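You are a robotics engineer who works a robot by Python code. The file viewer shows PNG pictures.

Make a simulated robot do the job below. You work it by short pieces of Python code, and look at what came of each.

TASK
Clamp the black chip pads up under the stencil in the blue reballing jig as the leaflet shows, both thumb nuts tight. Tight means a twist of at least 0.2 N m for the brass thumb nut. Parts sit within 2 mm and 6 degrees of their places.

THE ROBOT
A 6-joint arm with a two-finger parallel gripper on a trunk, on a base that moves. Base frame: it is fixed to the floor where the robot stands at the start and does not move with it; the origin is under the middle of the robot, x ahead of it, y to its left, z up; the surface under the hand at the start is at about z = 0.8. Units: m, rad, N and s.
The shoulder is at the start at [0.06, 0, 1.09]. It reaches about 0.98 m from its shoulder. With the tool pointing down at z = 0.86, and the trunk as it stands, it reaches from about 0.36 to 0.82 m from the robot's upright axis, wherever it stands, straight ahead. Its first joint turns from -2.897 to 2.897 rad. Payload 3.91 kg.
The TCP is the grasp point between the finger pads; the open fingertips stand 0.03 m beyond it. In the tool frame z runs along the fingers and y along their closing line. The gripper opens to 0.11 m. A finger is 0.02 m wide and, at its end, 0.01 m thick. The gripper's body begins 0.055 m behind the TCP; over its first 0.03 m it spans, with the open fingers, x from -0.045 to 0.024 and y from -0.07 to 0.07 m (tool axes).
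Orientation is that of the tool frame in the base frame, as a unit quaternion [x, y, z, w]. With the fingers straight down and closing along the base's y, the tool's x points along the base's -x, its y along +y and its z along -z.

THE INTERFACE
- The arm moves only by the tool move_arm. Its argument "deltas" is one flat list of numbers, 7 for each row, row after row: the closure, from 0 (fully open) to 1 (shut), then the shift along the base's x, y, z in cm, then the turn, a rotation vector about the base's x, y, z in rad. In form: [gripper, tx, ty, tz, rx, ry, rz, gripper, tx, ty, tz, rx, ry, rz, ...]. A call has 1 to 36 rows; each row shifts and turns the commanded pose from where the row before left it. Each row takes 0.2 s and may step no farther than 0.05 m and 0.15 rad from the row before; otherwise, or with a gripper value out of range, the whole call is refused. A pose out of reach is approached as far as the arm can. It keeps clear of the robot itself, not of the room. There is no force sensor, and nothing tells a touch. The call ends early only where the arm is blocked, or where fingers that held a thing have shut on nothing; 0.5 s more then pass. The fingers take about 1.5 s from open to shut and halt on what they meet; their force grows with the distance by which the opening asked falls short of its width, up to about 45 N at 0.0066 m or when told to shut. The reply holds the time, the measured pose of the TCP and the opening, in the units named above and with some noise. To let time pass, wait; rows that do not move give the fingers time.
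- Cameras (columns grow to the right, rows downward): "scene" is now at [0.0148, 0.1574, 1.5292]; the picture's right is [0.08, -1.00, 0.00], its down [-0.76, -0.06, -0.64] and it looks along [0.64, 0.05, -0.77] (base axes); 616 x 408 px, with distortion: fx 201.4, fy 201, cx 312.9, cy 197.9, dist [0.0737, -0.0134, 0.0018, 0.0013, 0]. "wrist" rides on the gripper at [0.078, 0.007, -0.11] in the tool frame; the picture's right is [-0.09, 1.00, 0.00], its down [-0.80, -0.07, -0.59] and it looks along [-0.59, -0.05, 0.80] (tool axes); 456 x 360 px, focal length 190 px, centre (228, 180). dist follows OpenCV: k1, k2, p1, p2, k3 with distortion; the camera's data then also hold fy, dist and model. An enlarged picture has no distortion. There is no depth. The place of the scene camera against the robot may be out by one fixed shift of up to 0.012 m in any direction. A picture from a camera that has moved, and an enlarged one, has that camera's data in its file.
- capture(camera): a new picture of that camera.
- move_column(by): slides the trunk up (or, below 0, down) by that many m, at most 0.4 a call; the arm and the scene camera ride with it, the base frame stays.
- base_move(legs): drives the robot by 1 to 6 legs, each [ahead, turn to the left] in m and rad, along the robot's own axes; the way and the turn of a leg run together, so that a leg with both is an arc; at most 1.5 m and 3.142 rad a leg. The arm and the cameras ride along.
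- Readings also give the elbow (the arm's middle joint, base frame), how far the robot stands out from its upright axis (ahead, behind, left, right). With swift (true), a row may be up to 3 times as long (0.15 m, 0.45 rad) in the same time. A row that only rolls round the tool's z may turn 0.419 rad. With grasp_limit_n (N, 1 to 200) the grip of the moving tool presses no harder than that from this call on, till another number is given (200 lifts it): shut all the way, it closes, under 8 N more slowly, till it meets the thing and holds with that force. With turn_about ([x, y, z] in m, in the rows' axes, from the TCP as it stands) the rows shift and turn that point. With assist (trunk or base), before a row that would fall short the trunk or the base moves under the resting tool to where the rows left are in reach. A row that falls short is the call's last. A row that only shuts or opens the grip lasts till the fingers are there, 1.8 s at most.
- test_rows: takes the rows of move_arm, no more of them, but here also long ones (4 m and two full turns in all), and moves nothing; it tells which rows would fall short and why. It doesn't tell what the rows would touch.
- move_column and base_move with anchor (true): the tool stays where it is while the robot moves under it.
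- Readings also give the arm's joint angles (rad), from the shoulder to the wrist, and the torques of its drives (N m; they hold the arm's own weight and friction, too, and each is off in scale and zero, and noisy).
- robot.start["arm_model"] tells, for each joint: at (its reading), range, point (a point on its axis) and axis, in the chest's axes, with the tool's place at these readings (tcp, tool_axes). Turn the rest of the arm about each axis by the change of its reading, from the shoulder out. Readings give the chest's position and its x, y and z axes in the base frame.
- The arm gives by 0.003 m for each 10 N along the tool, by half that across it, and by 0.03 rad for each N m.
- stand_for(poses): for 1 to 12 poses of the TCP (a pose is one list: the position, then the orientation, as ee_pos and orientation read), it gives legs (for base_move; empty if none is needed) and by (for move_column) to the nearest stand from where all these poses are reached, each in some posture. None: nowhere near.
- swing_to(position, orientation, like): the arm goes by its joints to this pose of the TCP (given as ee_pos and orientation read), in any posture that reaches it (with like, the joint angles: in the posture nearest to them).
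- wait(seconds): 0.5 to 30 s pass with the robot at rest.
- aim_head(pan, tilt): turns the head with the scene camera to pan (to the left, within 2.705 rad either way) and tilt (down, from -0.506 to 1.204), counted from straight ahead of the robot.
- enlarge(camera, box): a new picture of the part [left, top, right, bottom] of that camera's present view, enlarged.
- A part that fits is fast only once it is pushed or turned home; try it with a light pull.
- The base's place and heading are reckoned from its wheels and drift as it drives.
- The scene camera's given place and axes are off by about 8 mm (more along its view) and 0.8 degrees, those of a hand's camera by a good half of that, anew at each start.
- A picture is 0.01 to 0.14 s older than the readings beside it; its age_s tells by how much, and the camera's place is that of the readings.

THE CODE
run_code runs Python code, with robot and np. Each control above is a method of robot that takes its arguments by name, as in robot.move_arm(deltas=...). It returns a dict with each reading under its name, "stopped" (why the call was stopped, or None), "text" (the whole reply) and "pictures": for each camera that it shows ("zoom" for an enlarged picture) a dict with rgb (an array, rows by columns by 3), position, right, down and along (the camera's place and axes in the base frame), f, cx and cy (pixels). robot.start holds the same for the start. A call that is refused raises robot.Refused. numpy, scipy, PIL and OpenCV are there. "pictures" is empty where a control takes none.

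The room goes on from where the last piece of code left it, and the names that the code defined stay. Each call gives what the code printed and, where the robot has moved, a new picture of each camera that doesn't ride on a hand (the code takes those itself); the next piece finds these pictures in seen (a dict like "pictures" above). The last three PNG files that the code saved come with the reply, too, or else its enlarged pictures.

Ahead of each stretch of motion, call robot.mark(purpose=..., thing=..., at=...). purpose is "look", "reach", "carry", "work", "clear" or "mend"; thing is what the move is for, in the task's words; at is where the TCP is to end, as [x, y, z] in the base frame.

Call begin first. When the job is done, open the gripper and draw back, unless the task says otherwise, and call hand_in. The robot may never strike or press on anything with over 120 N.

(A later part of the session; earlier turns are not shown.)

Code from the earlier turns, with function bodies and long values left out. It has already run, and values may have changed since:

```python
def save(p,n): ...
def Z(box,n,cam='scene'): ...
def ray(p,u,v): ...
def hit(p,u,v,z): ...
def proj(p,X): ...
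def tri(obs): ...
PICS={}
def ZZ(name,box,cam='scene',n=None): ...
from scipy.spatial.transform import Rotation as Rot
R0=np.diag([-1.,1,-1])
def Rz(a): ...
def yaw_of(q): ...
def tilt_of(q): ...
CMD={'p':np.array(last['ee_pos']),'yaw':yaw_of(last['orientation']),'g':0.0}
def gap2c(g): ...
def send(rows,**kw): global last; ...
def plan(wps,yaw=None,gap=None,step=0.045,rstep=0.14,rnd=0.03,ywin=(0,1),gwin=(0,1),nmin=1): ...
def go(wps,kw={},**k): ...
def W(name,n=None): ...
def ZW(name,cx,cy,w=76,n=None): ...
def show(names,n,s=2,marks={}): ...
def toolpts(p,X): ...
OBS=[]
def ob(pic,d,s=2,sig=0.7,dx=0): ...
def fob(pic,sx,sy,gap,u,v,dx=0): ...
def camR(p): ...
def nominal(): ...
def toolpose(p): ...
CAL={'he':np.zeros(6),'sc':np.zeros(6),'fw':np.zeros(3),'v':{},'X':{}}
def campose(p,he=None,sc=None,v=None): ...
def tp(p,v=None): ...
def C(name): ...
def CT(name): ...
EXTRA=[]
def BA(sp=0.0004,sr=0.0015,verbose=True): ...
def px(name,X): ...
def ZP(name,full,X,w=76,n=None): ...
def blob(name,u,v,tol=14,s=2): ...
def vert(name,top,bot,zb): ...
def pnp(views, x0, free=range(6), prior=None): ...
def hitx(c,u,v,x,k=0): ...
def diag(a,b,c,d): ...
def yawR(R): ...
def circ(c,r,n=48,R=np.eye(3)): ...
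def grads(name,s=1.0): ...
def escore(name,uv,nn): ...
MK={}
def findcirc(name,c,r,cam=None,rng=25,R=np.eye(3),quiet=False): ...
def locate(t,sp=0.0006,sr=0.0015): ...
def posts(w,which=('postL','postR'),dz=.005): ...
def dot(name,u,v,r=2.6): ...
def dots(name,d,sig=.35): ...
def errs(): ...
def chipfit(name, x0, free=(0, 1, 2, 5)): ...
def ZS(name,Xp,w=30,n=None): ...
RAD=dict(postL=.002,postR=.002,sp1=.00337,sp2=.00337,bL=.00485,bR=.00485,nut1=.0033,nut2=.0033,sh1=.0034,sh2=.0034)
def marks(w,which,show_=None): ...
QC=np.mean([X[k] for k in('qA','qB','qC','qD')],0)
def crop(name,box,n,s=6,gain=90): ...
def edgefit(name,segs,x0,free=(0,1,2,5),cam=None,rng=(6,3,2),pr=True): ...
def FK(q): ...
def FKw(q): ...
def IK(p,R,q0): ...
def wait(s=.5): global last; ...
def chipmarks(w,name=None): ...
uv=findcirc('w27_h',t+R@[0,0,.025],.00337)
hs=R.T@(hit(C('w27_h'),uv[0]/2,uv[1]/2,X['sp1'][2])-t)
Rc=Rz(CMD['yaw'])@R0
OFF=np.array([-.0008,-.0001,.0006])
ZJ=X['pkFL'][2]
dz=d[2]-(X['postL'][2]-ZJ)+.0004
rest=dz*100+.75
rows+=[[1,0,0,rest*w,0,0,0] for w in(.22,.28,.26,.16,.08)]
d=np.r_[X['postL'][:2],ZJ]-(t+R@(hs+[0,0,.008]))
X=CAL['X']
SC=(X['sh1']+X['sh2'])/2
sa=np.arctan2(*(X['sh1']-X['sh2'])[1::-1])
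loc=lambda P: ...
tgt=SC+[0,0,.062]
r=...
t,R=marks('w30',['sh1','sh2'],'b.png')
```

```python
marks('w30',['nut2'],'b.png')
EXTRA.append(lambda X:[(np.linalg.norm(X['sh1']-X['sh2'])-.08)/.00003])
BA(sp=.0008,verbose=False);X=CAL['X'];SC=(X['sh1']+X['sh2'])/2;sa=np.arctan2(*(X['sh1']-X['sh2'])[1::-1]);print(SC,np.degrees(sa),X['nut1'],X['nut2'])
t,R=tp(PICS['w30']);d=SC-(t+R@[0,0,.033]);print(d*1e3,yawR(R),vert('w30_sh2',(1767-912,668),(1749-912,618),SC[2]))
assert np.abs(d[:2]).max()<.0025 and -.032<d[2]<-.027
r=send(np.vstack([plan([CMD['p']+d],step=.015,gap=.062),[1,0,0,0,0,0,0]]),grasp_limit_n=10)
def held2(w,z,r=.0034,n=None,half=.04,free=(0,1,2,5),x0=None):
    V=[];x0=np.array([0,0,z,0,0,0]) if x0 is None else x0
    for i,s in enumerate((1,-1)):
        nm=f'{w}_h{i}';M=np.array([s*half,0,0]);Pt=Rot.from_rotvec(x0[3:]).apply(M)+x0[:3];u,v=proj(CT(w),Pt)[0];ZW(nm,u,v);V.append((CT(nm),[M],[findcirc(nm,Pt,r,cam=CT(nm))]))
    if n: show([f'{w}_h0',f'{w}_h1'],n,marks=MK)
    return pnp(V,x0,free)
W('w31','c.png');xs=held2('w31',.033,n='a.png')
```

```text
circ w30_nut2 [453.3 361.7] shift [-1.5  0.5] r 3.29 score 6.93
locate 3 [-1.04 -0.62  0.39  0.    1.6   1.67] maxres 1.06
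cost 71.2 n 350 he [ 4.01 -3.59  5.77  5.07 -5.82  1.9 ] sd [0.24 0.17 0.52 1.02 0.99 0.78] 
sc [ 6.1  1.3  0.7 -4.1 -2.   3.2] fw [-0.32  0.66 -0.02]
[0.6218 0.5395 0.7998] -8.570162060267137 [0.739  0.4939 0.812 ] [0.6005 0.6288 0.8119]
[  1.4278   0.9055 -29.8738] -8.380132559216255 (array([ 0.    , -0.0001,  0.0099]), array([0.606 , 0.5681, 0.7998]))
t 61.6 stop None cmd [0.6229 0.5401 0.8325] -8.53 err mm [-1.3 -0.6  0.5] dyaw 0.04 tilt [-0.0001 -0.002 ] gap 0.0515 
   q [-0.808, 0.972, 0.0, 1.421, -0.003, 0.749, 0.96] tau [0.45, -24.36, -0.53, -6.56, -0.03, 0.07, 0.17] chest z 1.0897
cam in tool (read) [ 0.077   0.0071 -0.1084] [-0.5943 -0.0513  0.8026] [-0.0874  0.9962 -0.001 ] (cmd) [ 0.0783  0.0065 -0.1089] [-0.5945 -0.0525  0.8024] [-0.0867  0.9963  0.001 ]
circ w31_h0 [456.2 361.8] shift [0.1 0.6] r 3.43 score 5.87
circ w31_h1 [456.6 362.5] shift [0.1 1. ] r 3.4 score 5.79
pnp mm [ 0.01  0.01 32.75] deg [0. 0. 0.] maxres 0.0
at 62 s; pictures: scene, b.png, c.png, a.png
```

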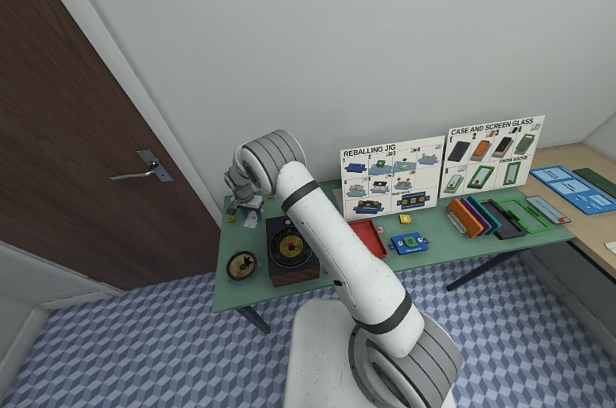

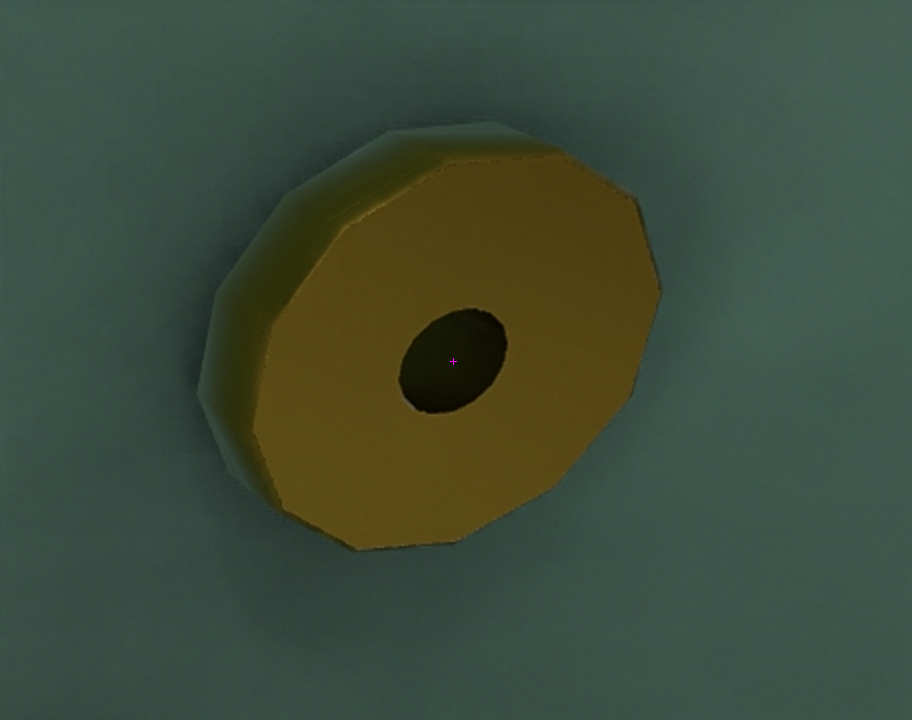

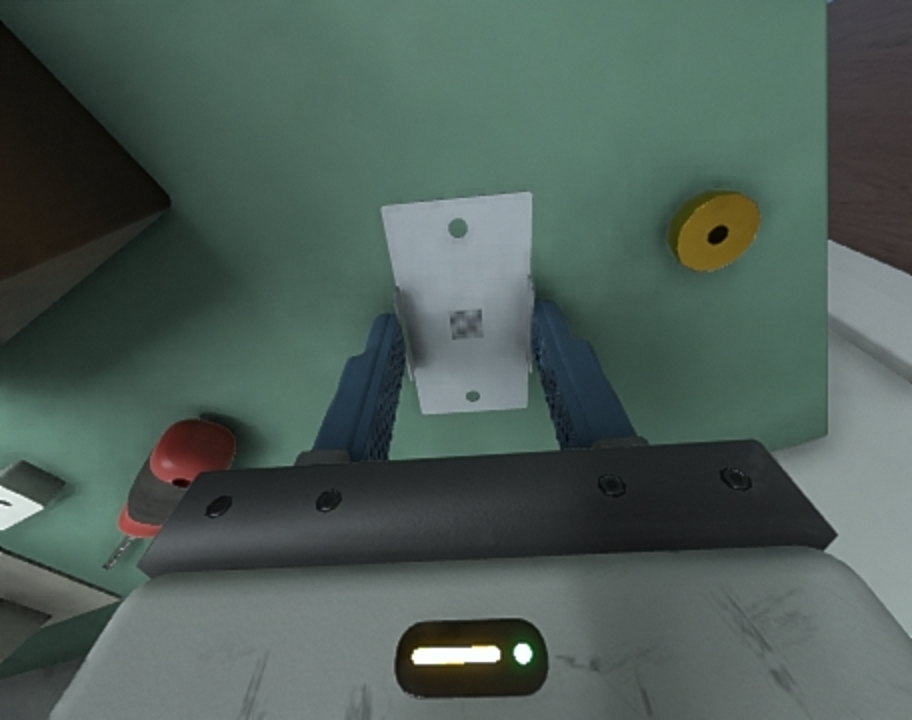

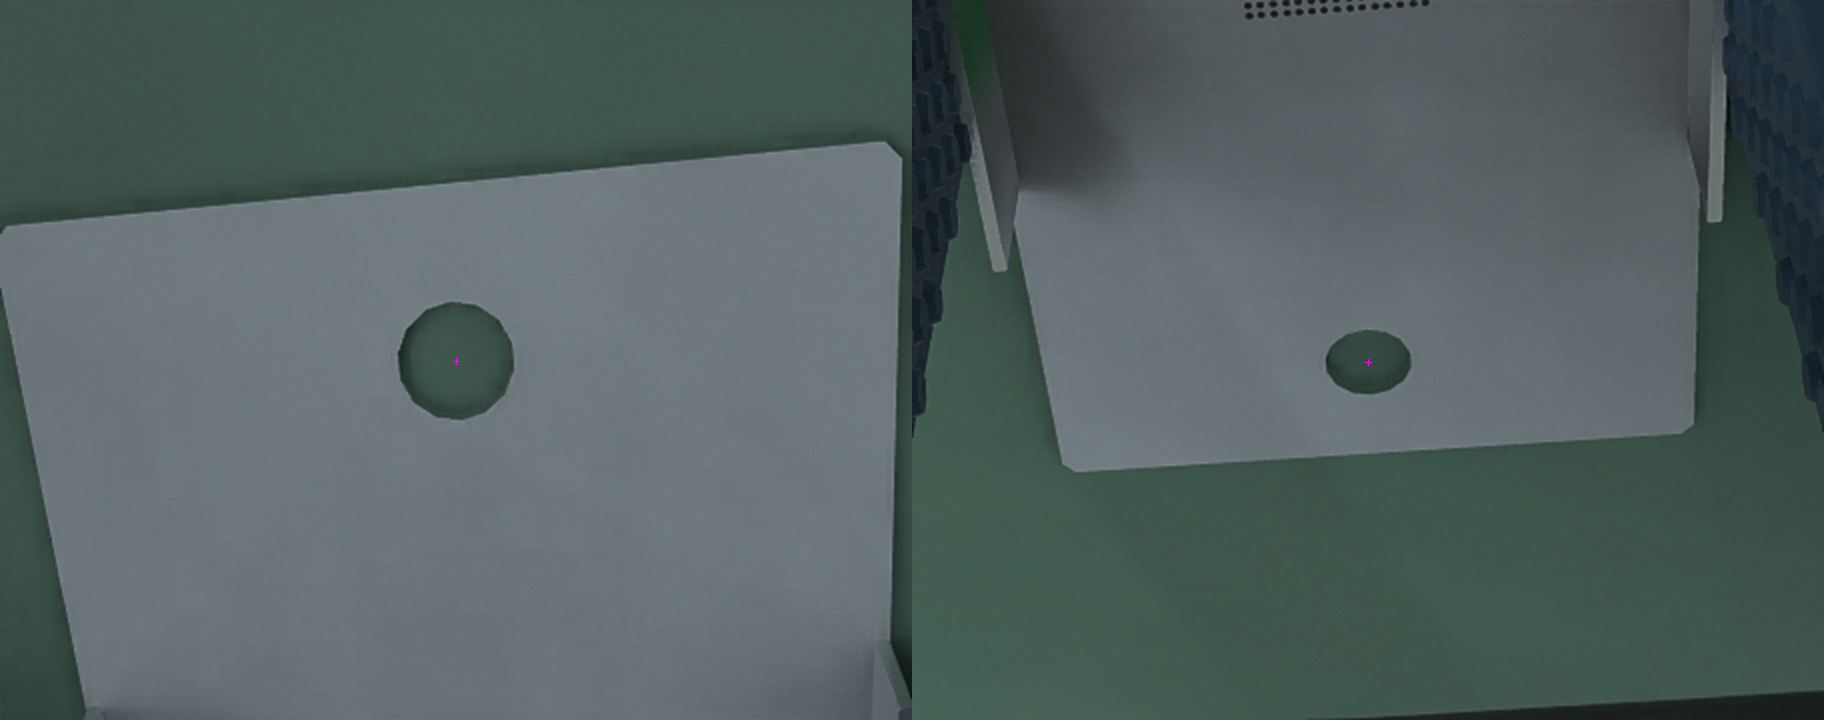

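```python
marks('w31',['nut2'])
ZS('s31',QC,44,'c.png');ZS('s31f',[.522,.223,.808],50)
JM=(X['postL']+X['postR'])/2;JA=np.degrees(np.arctan2(*(X['postR']-X['postL'])[1::-1]));print(JM,JA)
OFF=np.array([-.0008,-.0002,.0006]);tgt=JM+[0,0,.0025+xs[2]]-OFF
robot.mark(purpose='carry',thing='stencil',at=[JM[0],JM[1],.823+xs[2]])
r=go([[CMD['p'][0],CMD['p'][1],1.02],[.52,.2,1.02],[tgt[0],tgt[1],.95],tgt],yaw=-73.62,ywin=(.2,.85),rnd=.06,step=.042)
W('w32','b.png');xs=held2('w32',xs[2],n='a.png');t,R=marks('w32',['postL','postR','bL']);d=JM-(t+R@xs[:3]);print(d*1e3,R[:,2],yawR(R))
```

```text
circ w31_nut2 [428.6 383.1] shift [-13.7  11.4] r 3.25 score 7.19
locate 1 [-1.04  1.13  0.17  0.08  0.05  0.15] maxres 0.02
[ 0.5481 -0.0948  0.8431] -73.6520699891557
t 66.6 stop None cmd [ 0.5489 -0.0946  0.8777] -73.62 err mm [-2.5 -1.9  0.8] dyaw 0.2 tilt [-0.0028 -0.0004] gap 0.0515 
   q [0.463, 0.531, 0.0, 2.246, -0.002, 0.367, 0.824] tau [-0.53, -17.01, -0.7, -4.13, -0.03, 0.01, 0.2] chest z 1.0897
cam in tool (read) [ 0.0787  0.0079 -0.1098] [-0.593  -0.0521  0.8036] [-0.0877  0.9962 -0.    ] (cmd) [ 0.0775  0.005  -0.1106] [-0.5928 -0.0523  0.8037] [-0.0842  0.9965  0.0028]
circ w32_h0 [456.  358.5] shift [ 0.  -0.5] r 3.39 score 6.28
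circ w32_h1 [456.7 359.7] shift [ 0.1 -0.3] r 3.39 score 5.99
pnp mm [ 0.06  0.01 32.74] deg [ 0.    0.   -0.01] maxres 0.0
circ w32_postL [449.7 367.5] shift [-3.4  3.8] r 2.0 score 4.23
circ w32_postR [437.4 402.1] shift [-9.2 20.8] r 1.92 score 3.88
circ w32_bL [448.9 367.2] shift [-3.8  3.6] r 4.84 score 4.95
locate 3 [ 1.09 -1.03 -4.8  20.5  -2.47 12.97] maxres 4.61
[0.2048 1.201  2.1987] [-0.0005  0.0186 -0.9998] -72.68174981490985
at 67 s; pictures: scene, c.png, b.png, a.png
```

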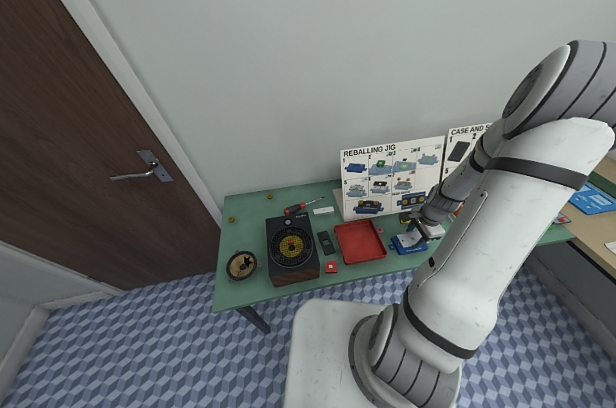

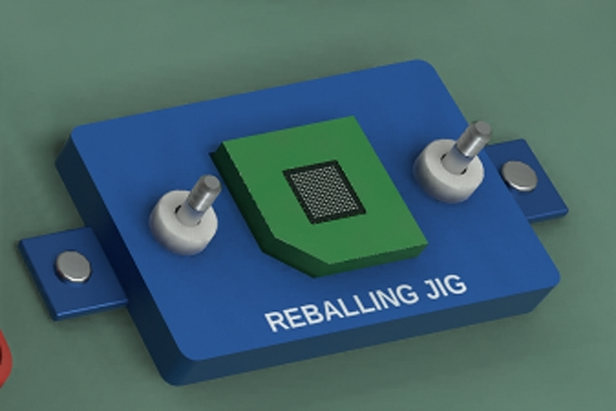

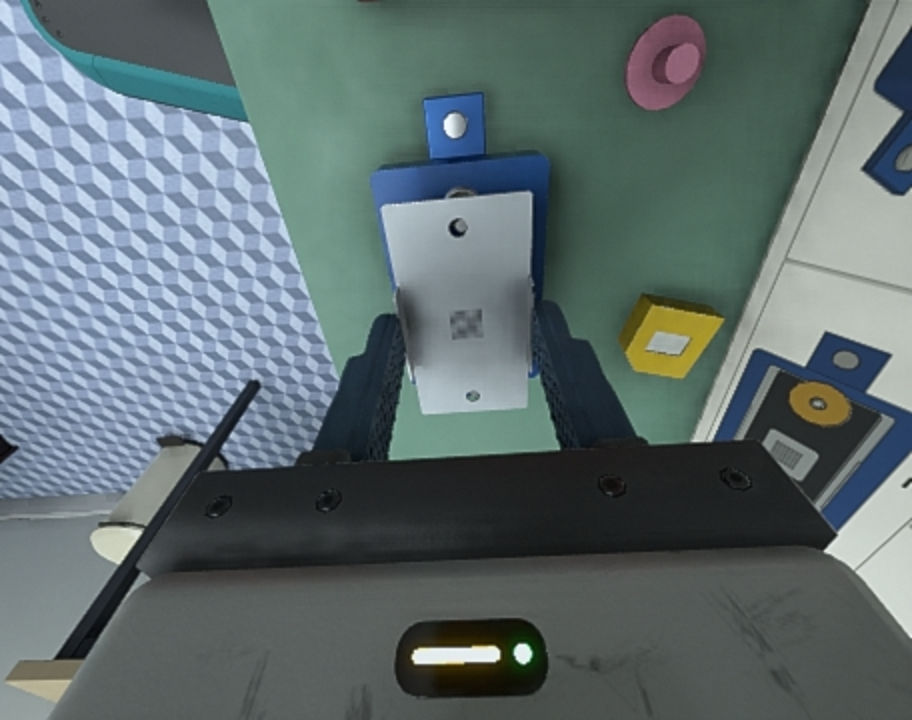

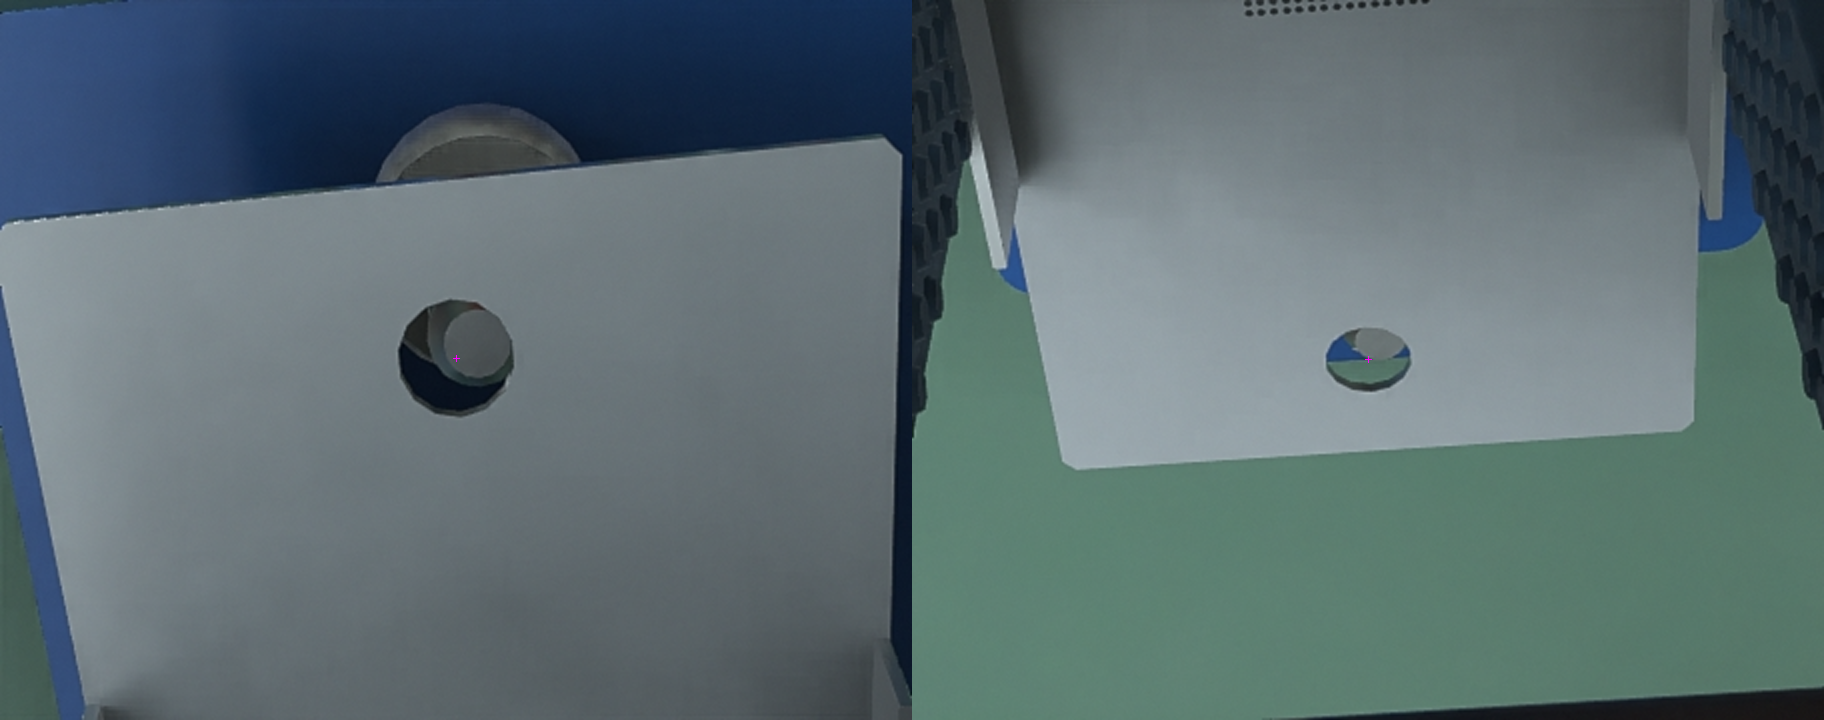

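```python
OBS[:]=[o for o in OBS if o[0]!='w32_postR'];ob('w32_h1',dict(postR=(1379.5-912,341.5)),sig=.6);locate(PICS['w32']['t'],sp=.001)
t,R=tp(PICS['w32']);d=JM-(t+R@xs[:3]);print(d*1e3,R[:,2],yawR(R))
print([(X[k]-(t+R@(xs[:3]+[s*.04,0,0])))*1e3 for k,s in(('postL',1),('postR',-1))])
ZP('w32_ped','w32',[.6024,.0044,.815]);uv=findcirc('w32_ped',np.array([.6024,.0044,.815]),.005);ob('w32_ped',dict(ped=uv),sig=.4);CAL['X']['ped']=hit(C('w32_ped'),uv[0]/2,uv[1]/2,.815);RAD['ped']=.005;print(CAL['X']['ped'])
ZW('w32_yel',335,170)
assert np.abs(d[:2]).max()<.002 and -.004<d[2]<-.001
dz=d[2]-(JM[2]-(.823+.0009))+.0003
rows=[[1,d[0]*100,d[1]*100,-.04,0,0,0]]+[[1,0,0,z,0,0,0] for z in(-.11,-.2,-.25)]
rest=dz*100+.6;rows+=[[1,0,0,rest*w,0,0,0] for w in(.22,.28,.26,.16,.08)]
r=send(rows)
W('w33','b.png');x2=held2('w33',xs[2],n='a.png');t,R=marks('w33',['postL','postR','bL','ped']);print(t+R@xs[:3],(JM-(t+R@xs[:3]))*1e3,R[:,2],yawR(R));ZS('s33',QC,44,'c.png')
```

```text
locate 3 [ 0.31  0.29 -0.63  2.13 -1.34 -0.08] maxres 0.66
[ 1.0234  0.4846 -1.9564] [-0.0015  0.0003 -1.    ] -73.4333800758436
[array([ 1.1769,  0.5036, -2.0064]), array([ 0.8698,  0.4656, -1.9065])]
circ w32_ped [456. 358.] shift [ 0.2 -0.9] r 5.49 score 4.3
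[0.6024 0.0045 0.815 ]
t 68.8 stop None cmd [ 0.5499 -0.0941  0.8569] -73.62 err mm [-1.9 -1.9  2.8] dyaw 0.2 tilt [-0.0032  0.0024] gap 0.0515 
   q [0.459, 0.581, 0.0, 2.239, 0.002, 0.323, 0.822] tau [-0.01, -15.39, -0.5, -3.85, 0.14, -0.1, 0.07] chest z 1.0897
cam in tool (read) [ 0.0793  0.0074 -0.1083] [-0.5922 -0.0513  0.8041] [-0.0881  0.9961 -0.0012] (cmd) [ 0.0777  0.005  -0.1113] [-0.5898 -0.0512  0.8059] [-0.0846  0.9964  0.0015]
circ w33_h0 [455.8 353.1] shift [-0.1 -3.3] r 3.37 score 3.15
circ w33_h1 [456.4 386.2] shift [-0.1 13. ] r 3.48 score 3.88
pnp mm [ 1.96  0.05 27.53] deg [0.   0.   0.15] maxres 0.0
circ w33_postL [443.4 350.6] shift [-6.2 -5. ] r 2.01 score 3.55
circ w33_postR [446.6 351.8] shift [-4.6 -4.3] r 1.98 score 3.52
circ w33_bL [444.1 350.3] shift [-6.2 -4.8] r 4.85 score 5.0
circ w33_ped [441.8 349.6] shift [-7.2 -5. ] r 5.49 score 4.18
locate 4 [ 0.72 -0.25  0.42 -1.04 -1.58  0.25] maxres 0.9
[ 0.5485 -0.0946  0.8257] [-0.4419 -0.1336 17.3882] [-0.0007  0.0011 -1.    ] -73.43893997728043
at 69 s; pictures: scene, b.png, a.png, c.png
```

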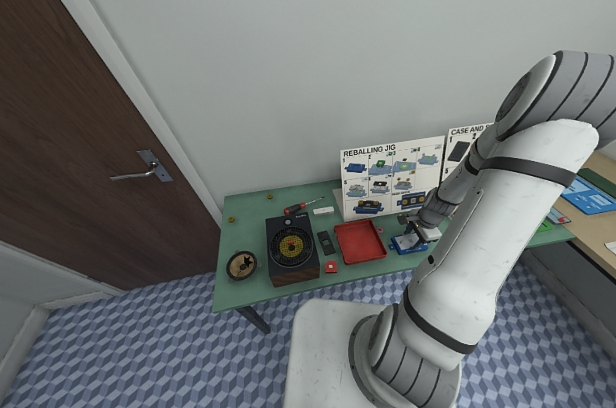

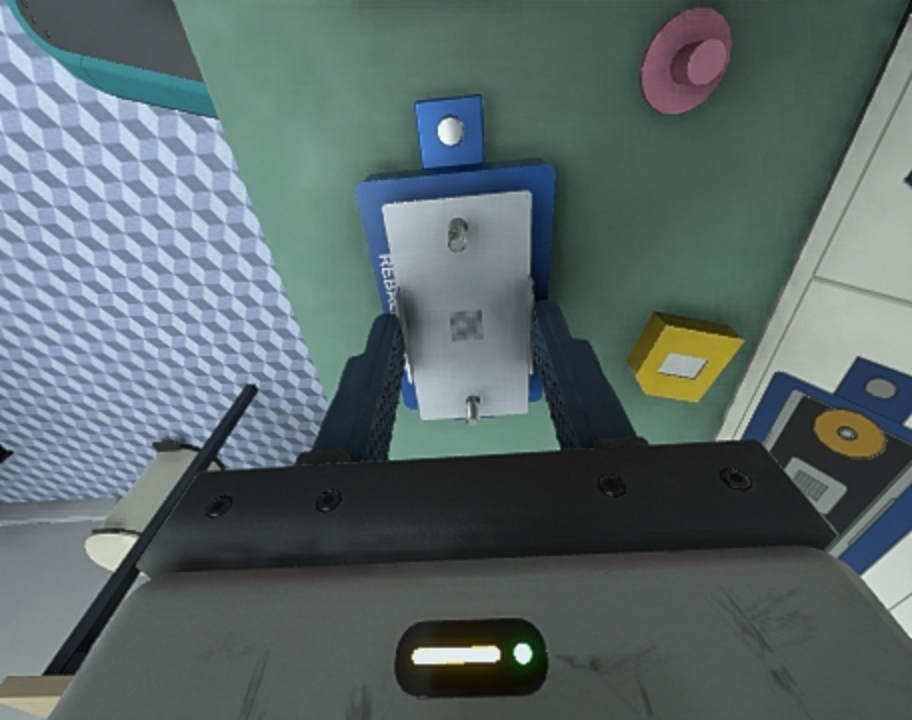

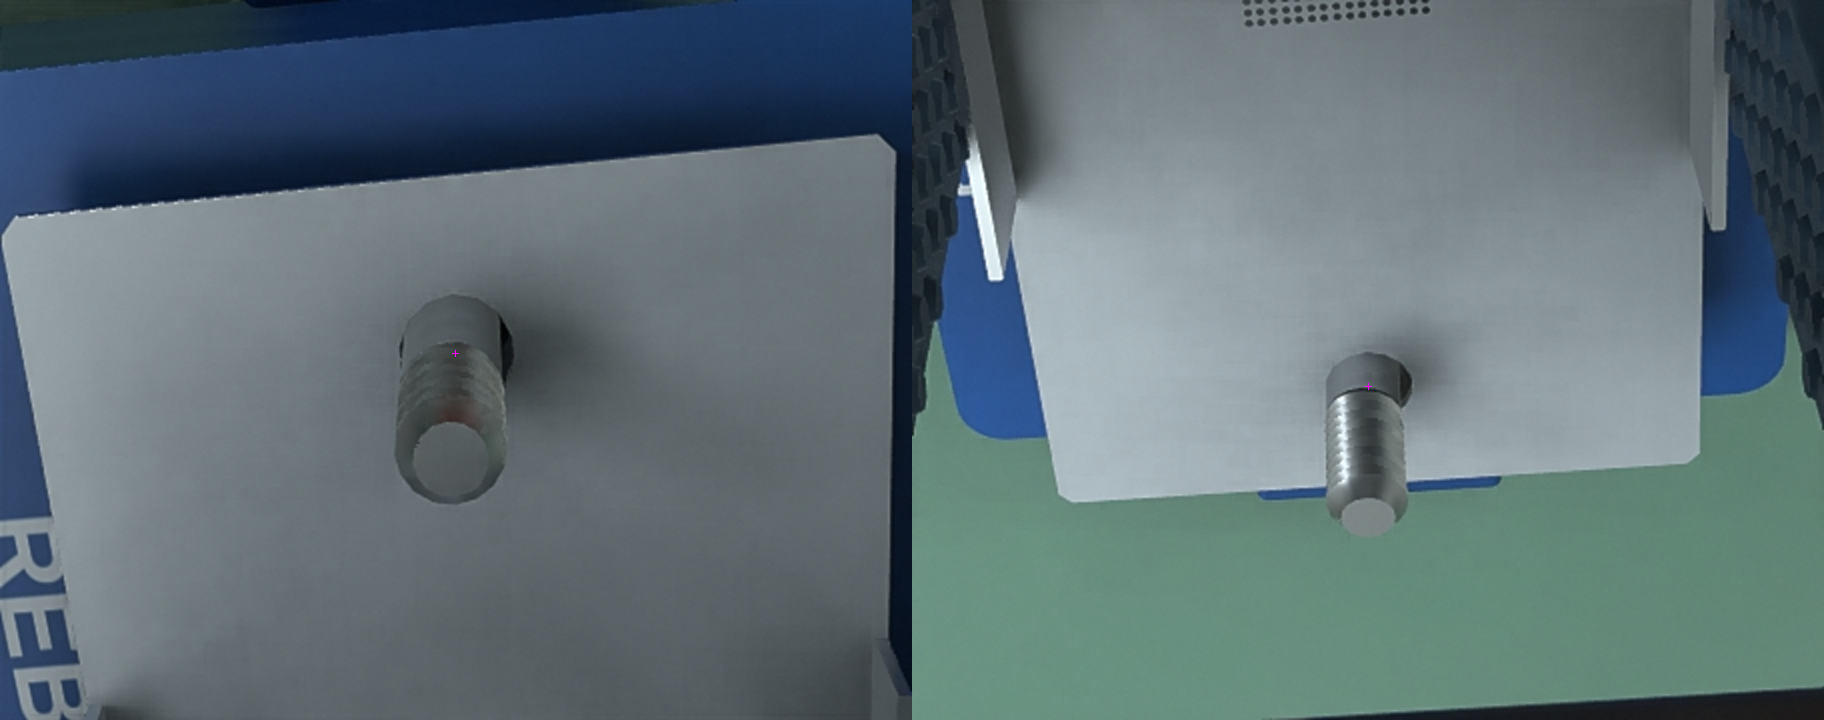

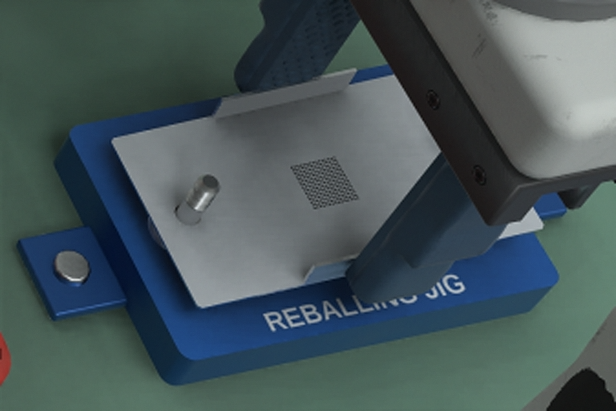

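```python
robot.mark(purpose='clear',thing='stencil',at=list(CMD['p']+[0,0,.04]))
r=send([[gap2c(.060),0,0,0,0,0,0]])
W('w34','b.png');x2=held2('w34',.034,n='a.png');t,R=marks('w34',['postL','postR','bL','ped']);print(t+R@x2[:3],R[:,2],yawR(R));ZS('s34',QC,44,'c.png')
```

```text
t 69.4 stop None cmd [ 0.5499 -0.0941  0.8569] -73.62 err mm [-0.9 -1.9  0.2] dyaw 0.2 tilt [-0.0032  0.0024] gap 0.0603 
   q [0.459, 0.585, 0.0, 2.239, 0.003, 0.321, 0.82] tau [-0.52, -17.33, -0.7, -3.55, -0.04, -0.01, 0.17] chest z 1.0896
cam in tool (read) [ 0.0807  0.0068 -0.11  ] [-0.5924 -0.0532  0.8039] [-0.0871  0.9962  0.0017] (cmd) [ 0.0788  0.0054 -0.1104] [-0.59   -0.053   0.8057] [-0.0836  0.9965  0.0044]
circ w34_h0 [453.6 369.2] shift [-1.2  4.5] r 3.44 score 2.64
circ w34_h1 [452.3 372.7] shift [-1.8  6.6] r 3.47 score 2.65
pnp mm [-0.05 -0.25 32.49] deg [0.   0.   0.14] maxres 0.0
circ w34_postL [437.  332.9] shift [ -9.2 -13.5] r 2.04 score 3.72
circ w34_postR [445.  347.7] shift [-5.6 -6. ] r 2.0 score 3.6
circ w34_bL [435.7 331.5] shift [-10.  -14.6] r 4.89 score 4.96
circ w34_ped [440.2 310.6] shift [ -7.9 -24.9] r 5.08 score 1.96
locate 4 [ 1.12 -1.46 -0.26  2.58 -3.19 -4.8 ] maxres 7.1
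[ 0.5484 -0.0949  0.8244] [-0.0019  0.0037 -1.    ] -73.66962214770449
at 69 s; pictures: scene, b.png, a.png, c.png
```

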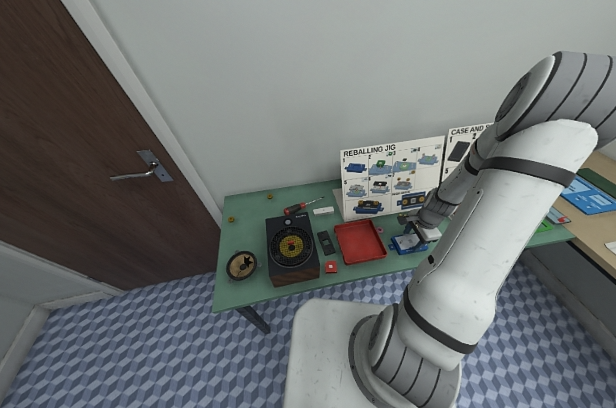

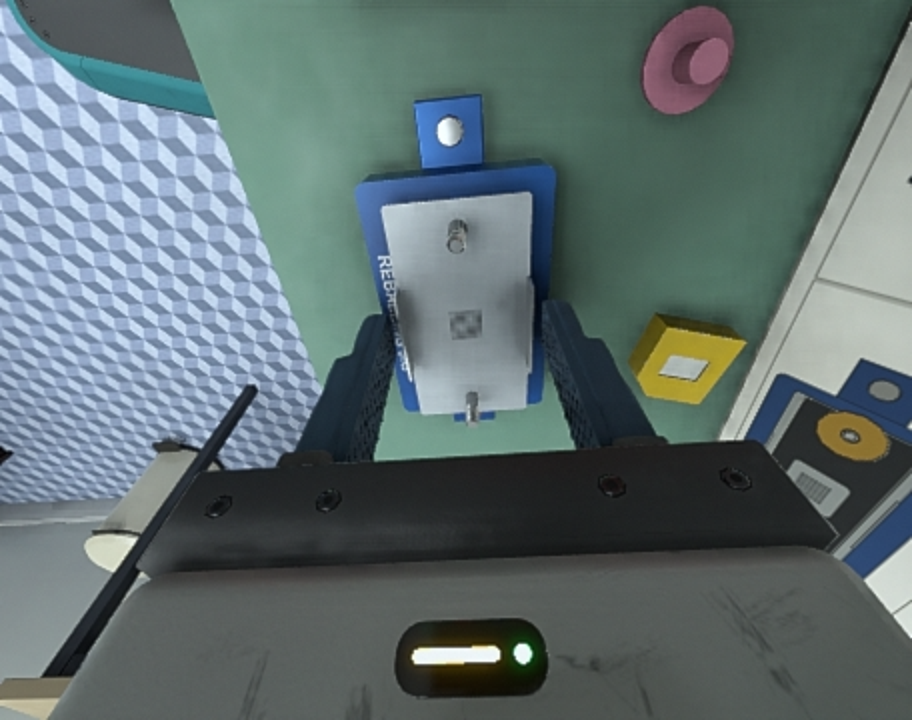

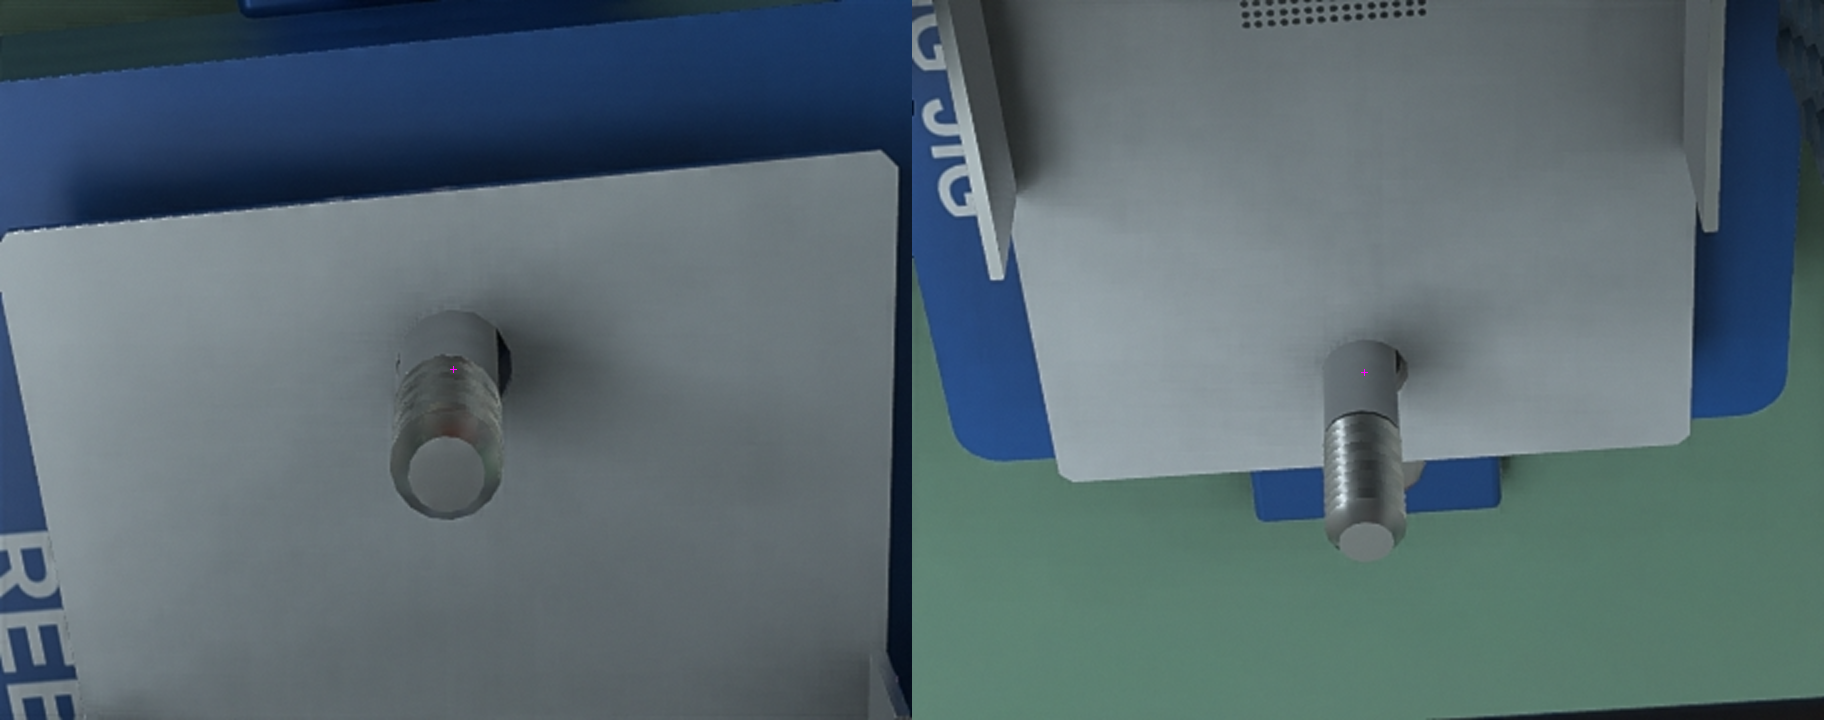

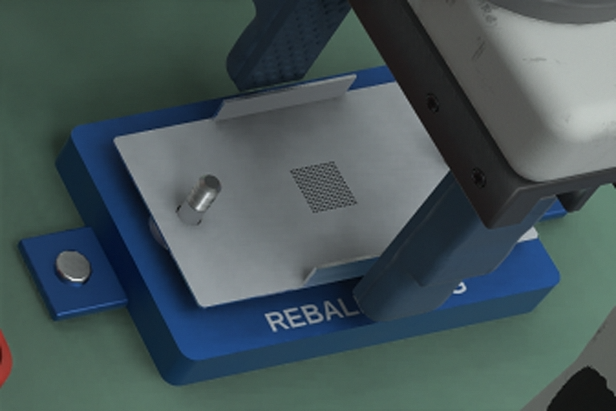

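```python
OBS[:]=[o for o in OBS if o[0]!='w34_ped'];RAD['ped']=.0055
ZZ('s_spk',[255,208,375,288]);show(['s_spk'],'a.png');show(['w0_frame'],'b.png');show(['s31f'],'c.png')
```

```text
at 69 s; pictures: a.png, b.png, c.png
```

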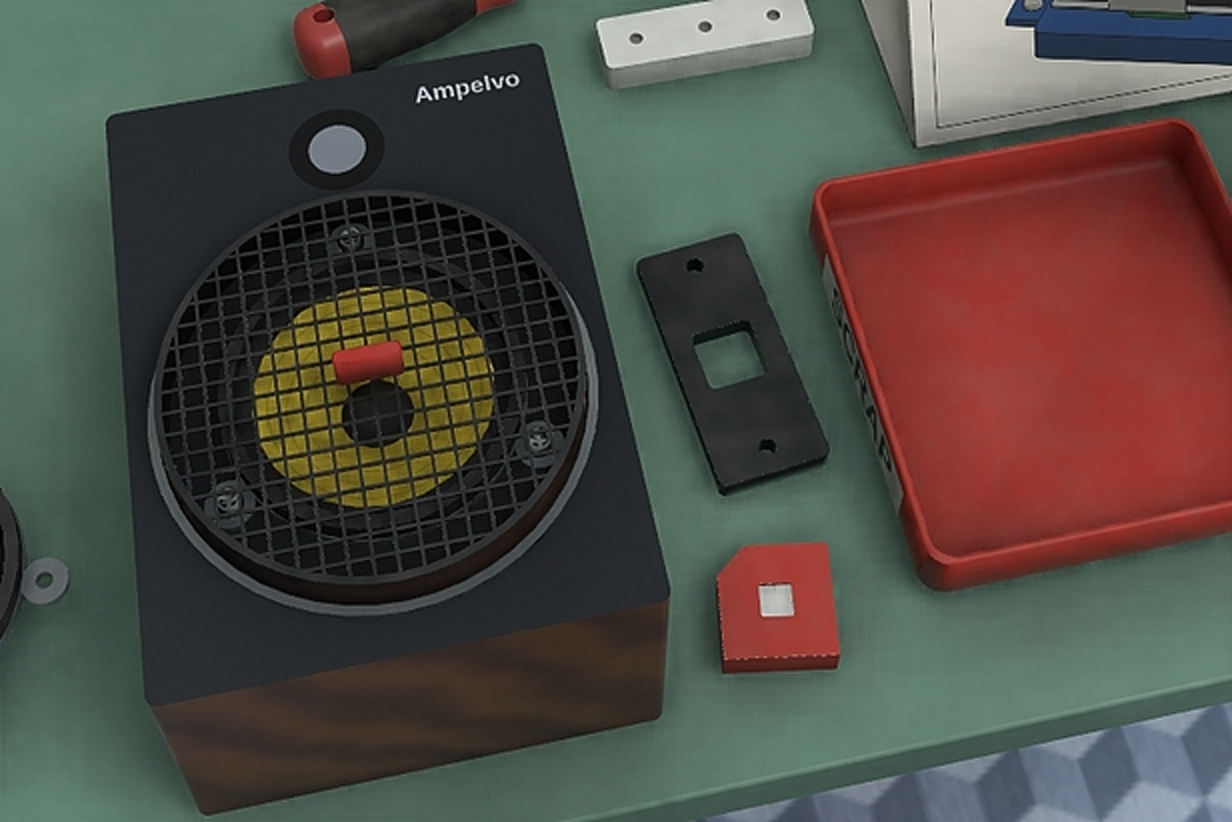

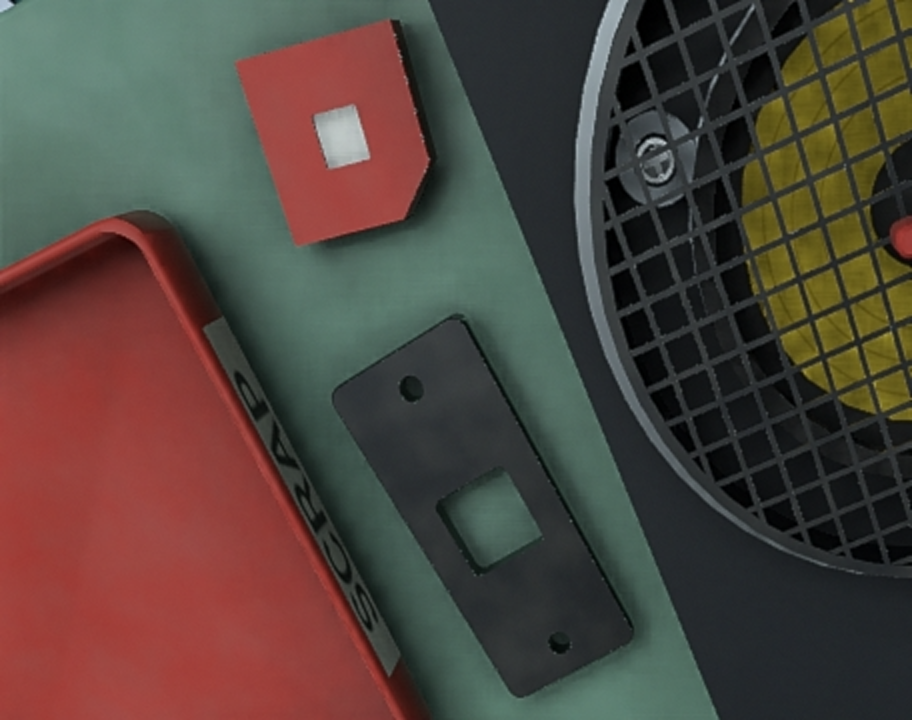

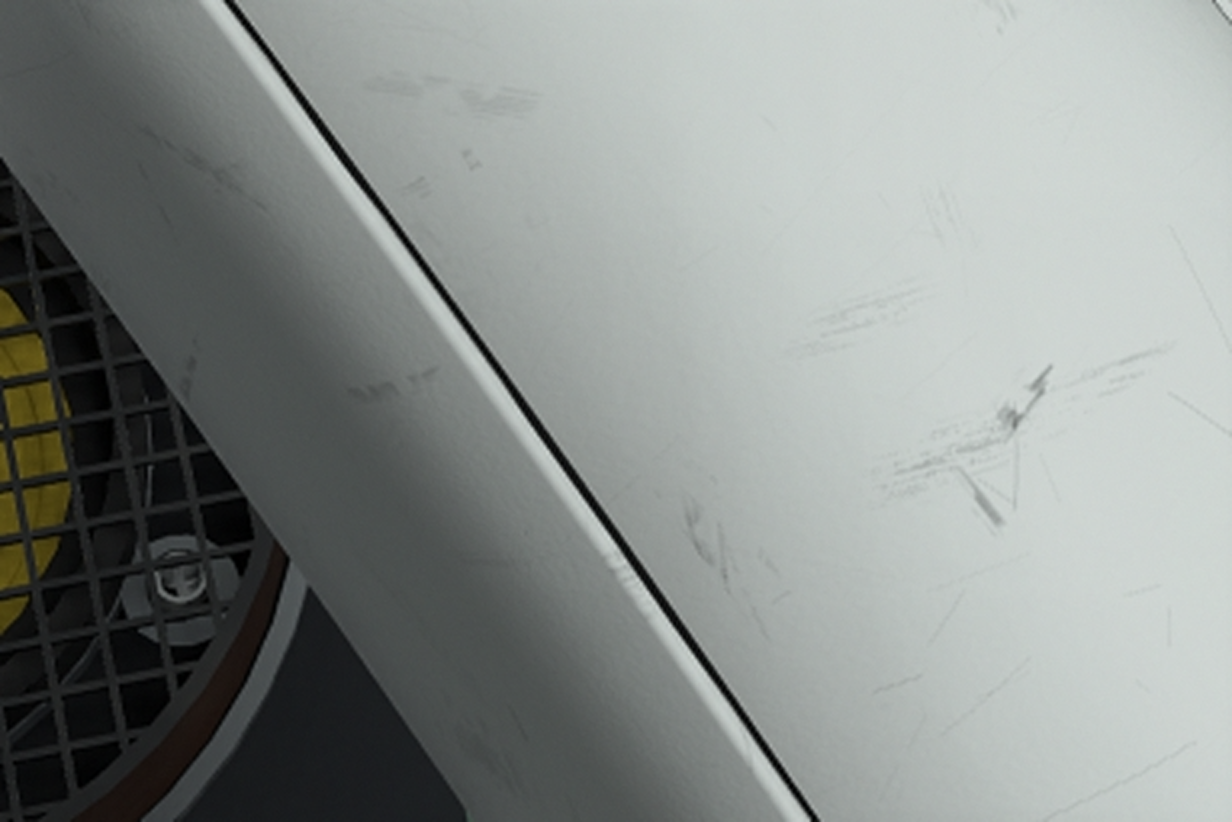

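```python
zf=.805
f1=hit(C('w0_frame'),559.5/2,642.5/2,zf);f2=hit(C('w0_frame'),410.5/2,389/2,zf)
print(f1,f2,hit(C('s_spk'),695/2,265.5/2,zf),hit(C('s_spk'),767.5/2,446/2,zf),np.linalg.norm(f1-f2))
FC=(f1+f2)/2;fa=np.arctan2(*(f1-f2)[1::-1]);print(FC,np.degrees(fa))
loc=lambda P:np.round(Rz(fa).T@(P-[FC[0],FC[1],.799])*1e3,1)
print('frame edges',[loc(hit(C('w0_frame'),u/2,v/2,zf)) for u,v in[(395,352),(577,669),(420,543),(542,470)]])
print('thick',vert('w0_frame',(510,558),(513,553),.799))
print('red nest',[loc(hit(C('w0_frame'),u/2,v/2,.813)) for u,v in[(298,246),(403,219),(429,160)]])
h=vert('s_spk',(670,598),(662,718),.799);print('spk',h,vert('s_spk',(146,706),(202,817),.799));zs=.799+h[0][2]
print([loc(hit(C('s_spk'),u/2,v/2,zs)) for u,v in[(670,592),(541,47)]],[loc(hit(C('w0_frame'),u/2,v/2,zs)) for u,v in[(429,0),(719,720)]])
print('grille',vert('s_spk',(380,585),(385,606),zs),[loc(hit(C('s_spk'),u/2,v/2,zs+.02)) for u,v in[(588,380),(575,310),(540,255)]])
print('tray',vert('s_spk',(940,563),(932,590),.799),[loc(hit(C('s_spk'),u/2,v/2,.799)) for u,v in[(918,570),(810,225)]])
print('leaflet',loc(hit(C('s_spk'),916/2,148/2,.799)))
print(robot.test_rows(deltas=[0,*((FC+[0,0,.03]-CMD['p'])*100),0,0,np.radians(112.7+73.6)])['text'])
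```

```text
[0.5626 0.2372 0.805 ] [0.4882 0.2063 0.805 ] [0.5639 0.2375 0.805 ] [0.4899 0.2068 0.805 ] 0.08057215307015995
[0.5254 0.2217 0.805 ] 22.557964744533194
frame edges [array([-50. ,   1.5,   6. ]), array([50. ,  0.5,  6. ]), array([ -4.4, -21.3,   6. ]), array([-5. , 21.5,  6. ])]
thick (array([-0.0001, -0.0002,  0.0057]), array([0.5364, 0.2264, 0.799 ]))
red nest [array([-82.6,  -4.6,  14. ]), array([-74.9,  23.2,  14. ]), array([-82.4,  36.4,  14. ])]
spk (array([-0.    , -0.0002,  0.1081]), array([0.3897, 0.2398, 0.799 ])) (array([-0.0002,  0.0002,  0.109 ]), array([0.345 , 0.3912, 0.799 ]))
[array([-116.7,   68. ,  108.1]), array([ 90.9,  45.9, 108.1])] [array([-100.6,   66.7,  108.1]), array([ 49.5,  50.3, 108.1])]
grille (array([-0.    ,  0.0001,  0.0166]), array([0.3803, 0.3258, 0.9071])) [array([-51.4,  73.3, 128.1]), array([-26.5,  69.7, 128.1]), array([ -3.6,  74.6, 128.1])]
tray (array([0.    , 0.0001, 0.0243]), array([0.4423, 0.1463, 0.799 ])) [array([-97.4, -36. ,   0. ]), array([ 47.9, -52. ,   0. ])]
leaflet [  68.6 -107.4    0. ]
every row is in reach
at 69 s; pictures: scene
```

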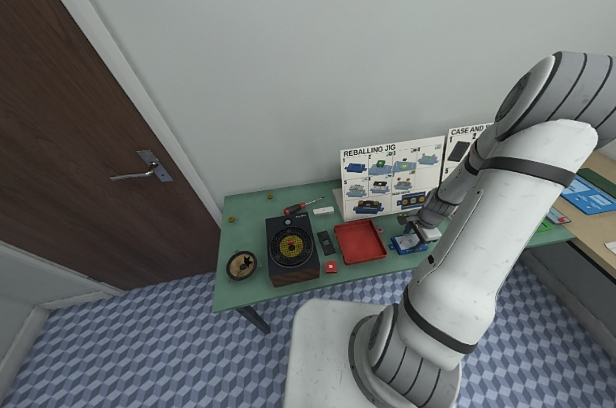

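```python
CAL['X'].update(f1=f1,f2=f2);RAD.update(f1=.0034,f2=.0034)
ob('w0_frame',dict(f1=(559.5,642.5),f2=(410.5,389)));ob('s_spk',dict(f1=(695,265.5),f2=(767.5,446)),sig=1.2)
FY=np.degrees(fa)+90;Rc=Rz(np.radians(FY))@R0
tgt=FC-Rc@[-.003,0,.0265]+[0,0,.03]-OFF
robot.mark(purpose='reach',thing='black frame',at=list(tgt-[0,0,.03]))
r=go([[CMD['p'][0],CMD['p'][1],.925],[tgt[0],tgt[1],.925],tgt],yaw=FY,gap=.11,ywin=(.08,.83),gwin=(.1,1),rnd=.03,rstep=.148)
W('w35','c.png');t,R=marks('w35',['f1','f2'],'a.png');print((FC-(t+R@[-.003,0,.0265]))*1e3,yawR(R));ZS('s35',FC+[0,0,.07],110,'b.png')
```

```text
t 75.1 stop None cmd [0.5274 0.2191 0.8609] 112.56 err mm [-1.  -0.8 -0.3] dyaw 0.28 tilt [ 0.0022 -0.0039] gap 0.1101 
   q [-0.38, 0.536, 0.0, 2.353, -0.014, 0.253, -1.573] tau [-0.06, -15.95, -0.69, -2.89, 0.14, 0.08, 0.09] chest z 1.0897
cam in tool (read) [ 0.0773  0.0067 -0.1084] [-0.5928 -0.0508  0.8038] [-0.0872  0.9962 -0.0014] (cmd) [ 0.0772  0.0076 -0.1084] [-0.5895 -0.0483  0.8064] [-0.0823  0.9966 -0.0005]
circ w35_f1 [458.1 382.8] shift [ 0.9 11.3] r 3.29 score 3.64
circ w35_f2 [456.  387.4] shift [ 0.2 13.4] r 3.33 score 4.93
locate 2 [ 0.54 -1.6  -0.88  0.33 -1.34  2.53] maxres 0.51
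[ -0.5221   1.5952 -26.6462] 113.00437584144439
at 75 s; pictures: scene, c.png, a.png, b.png
```

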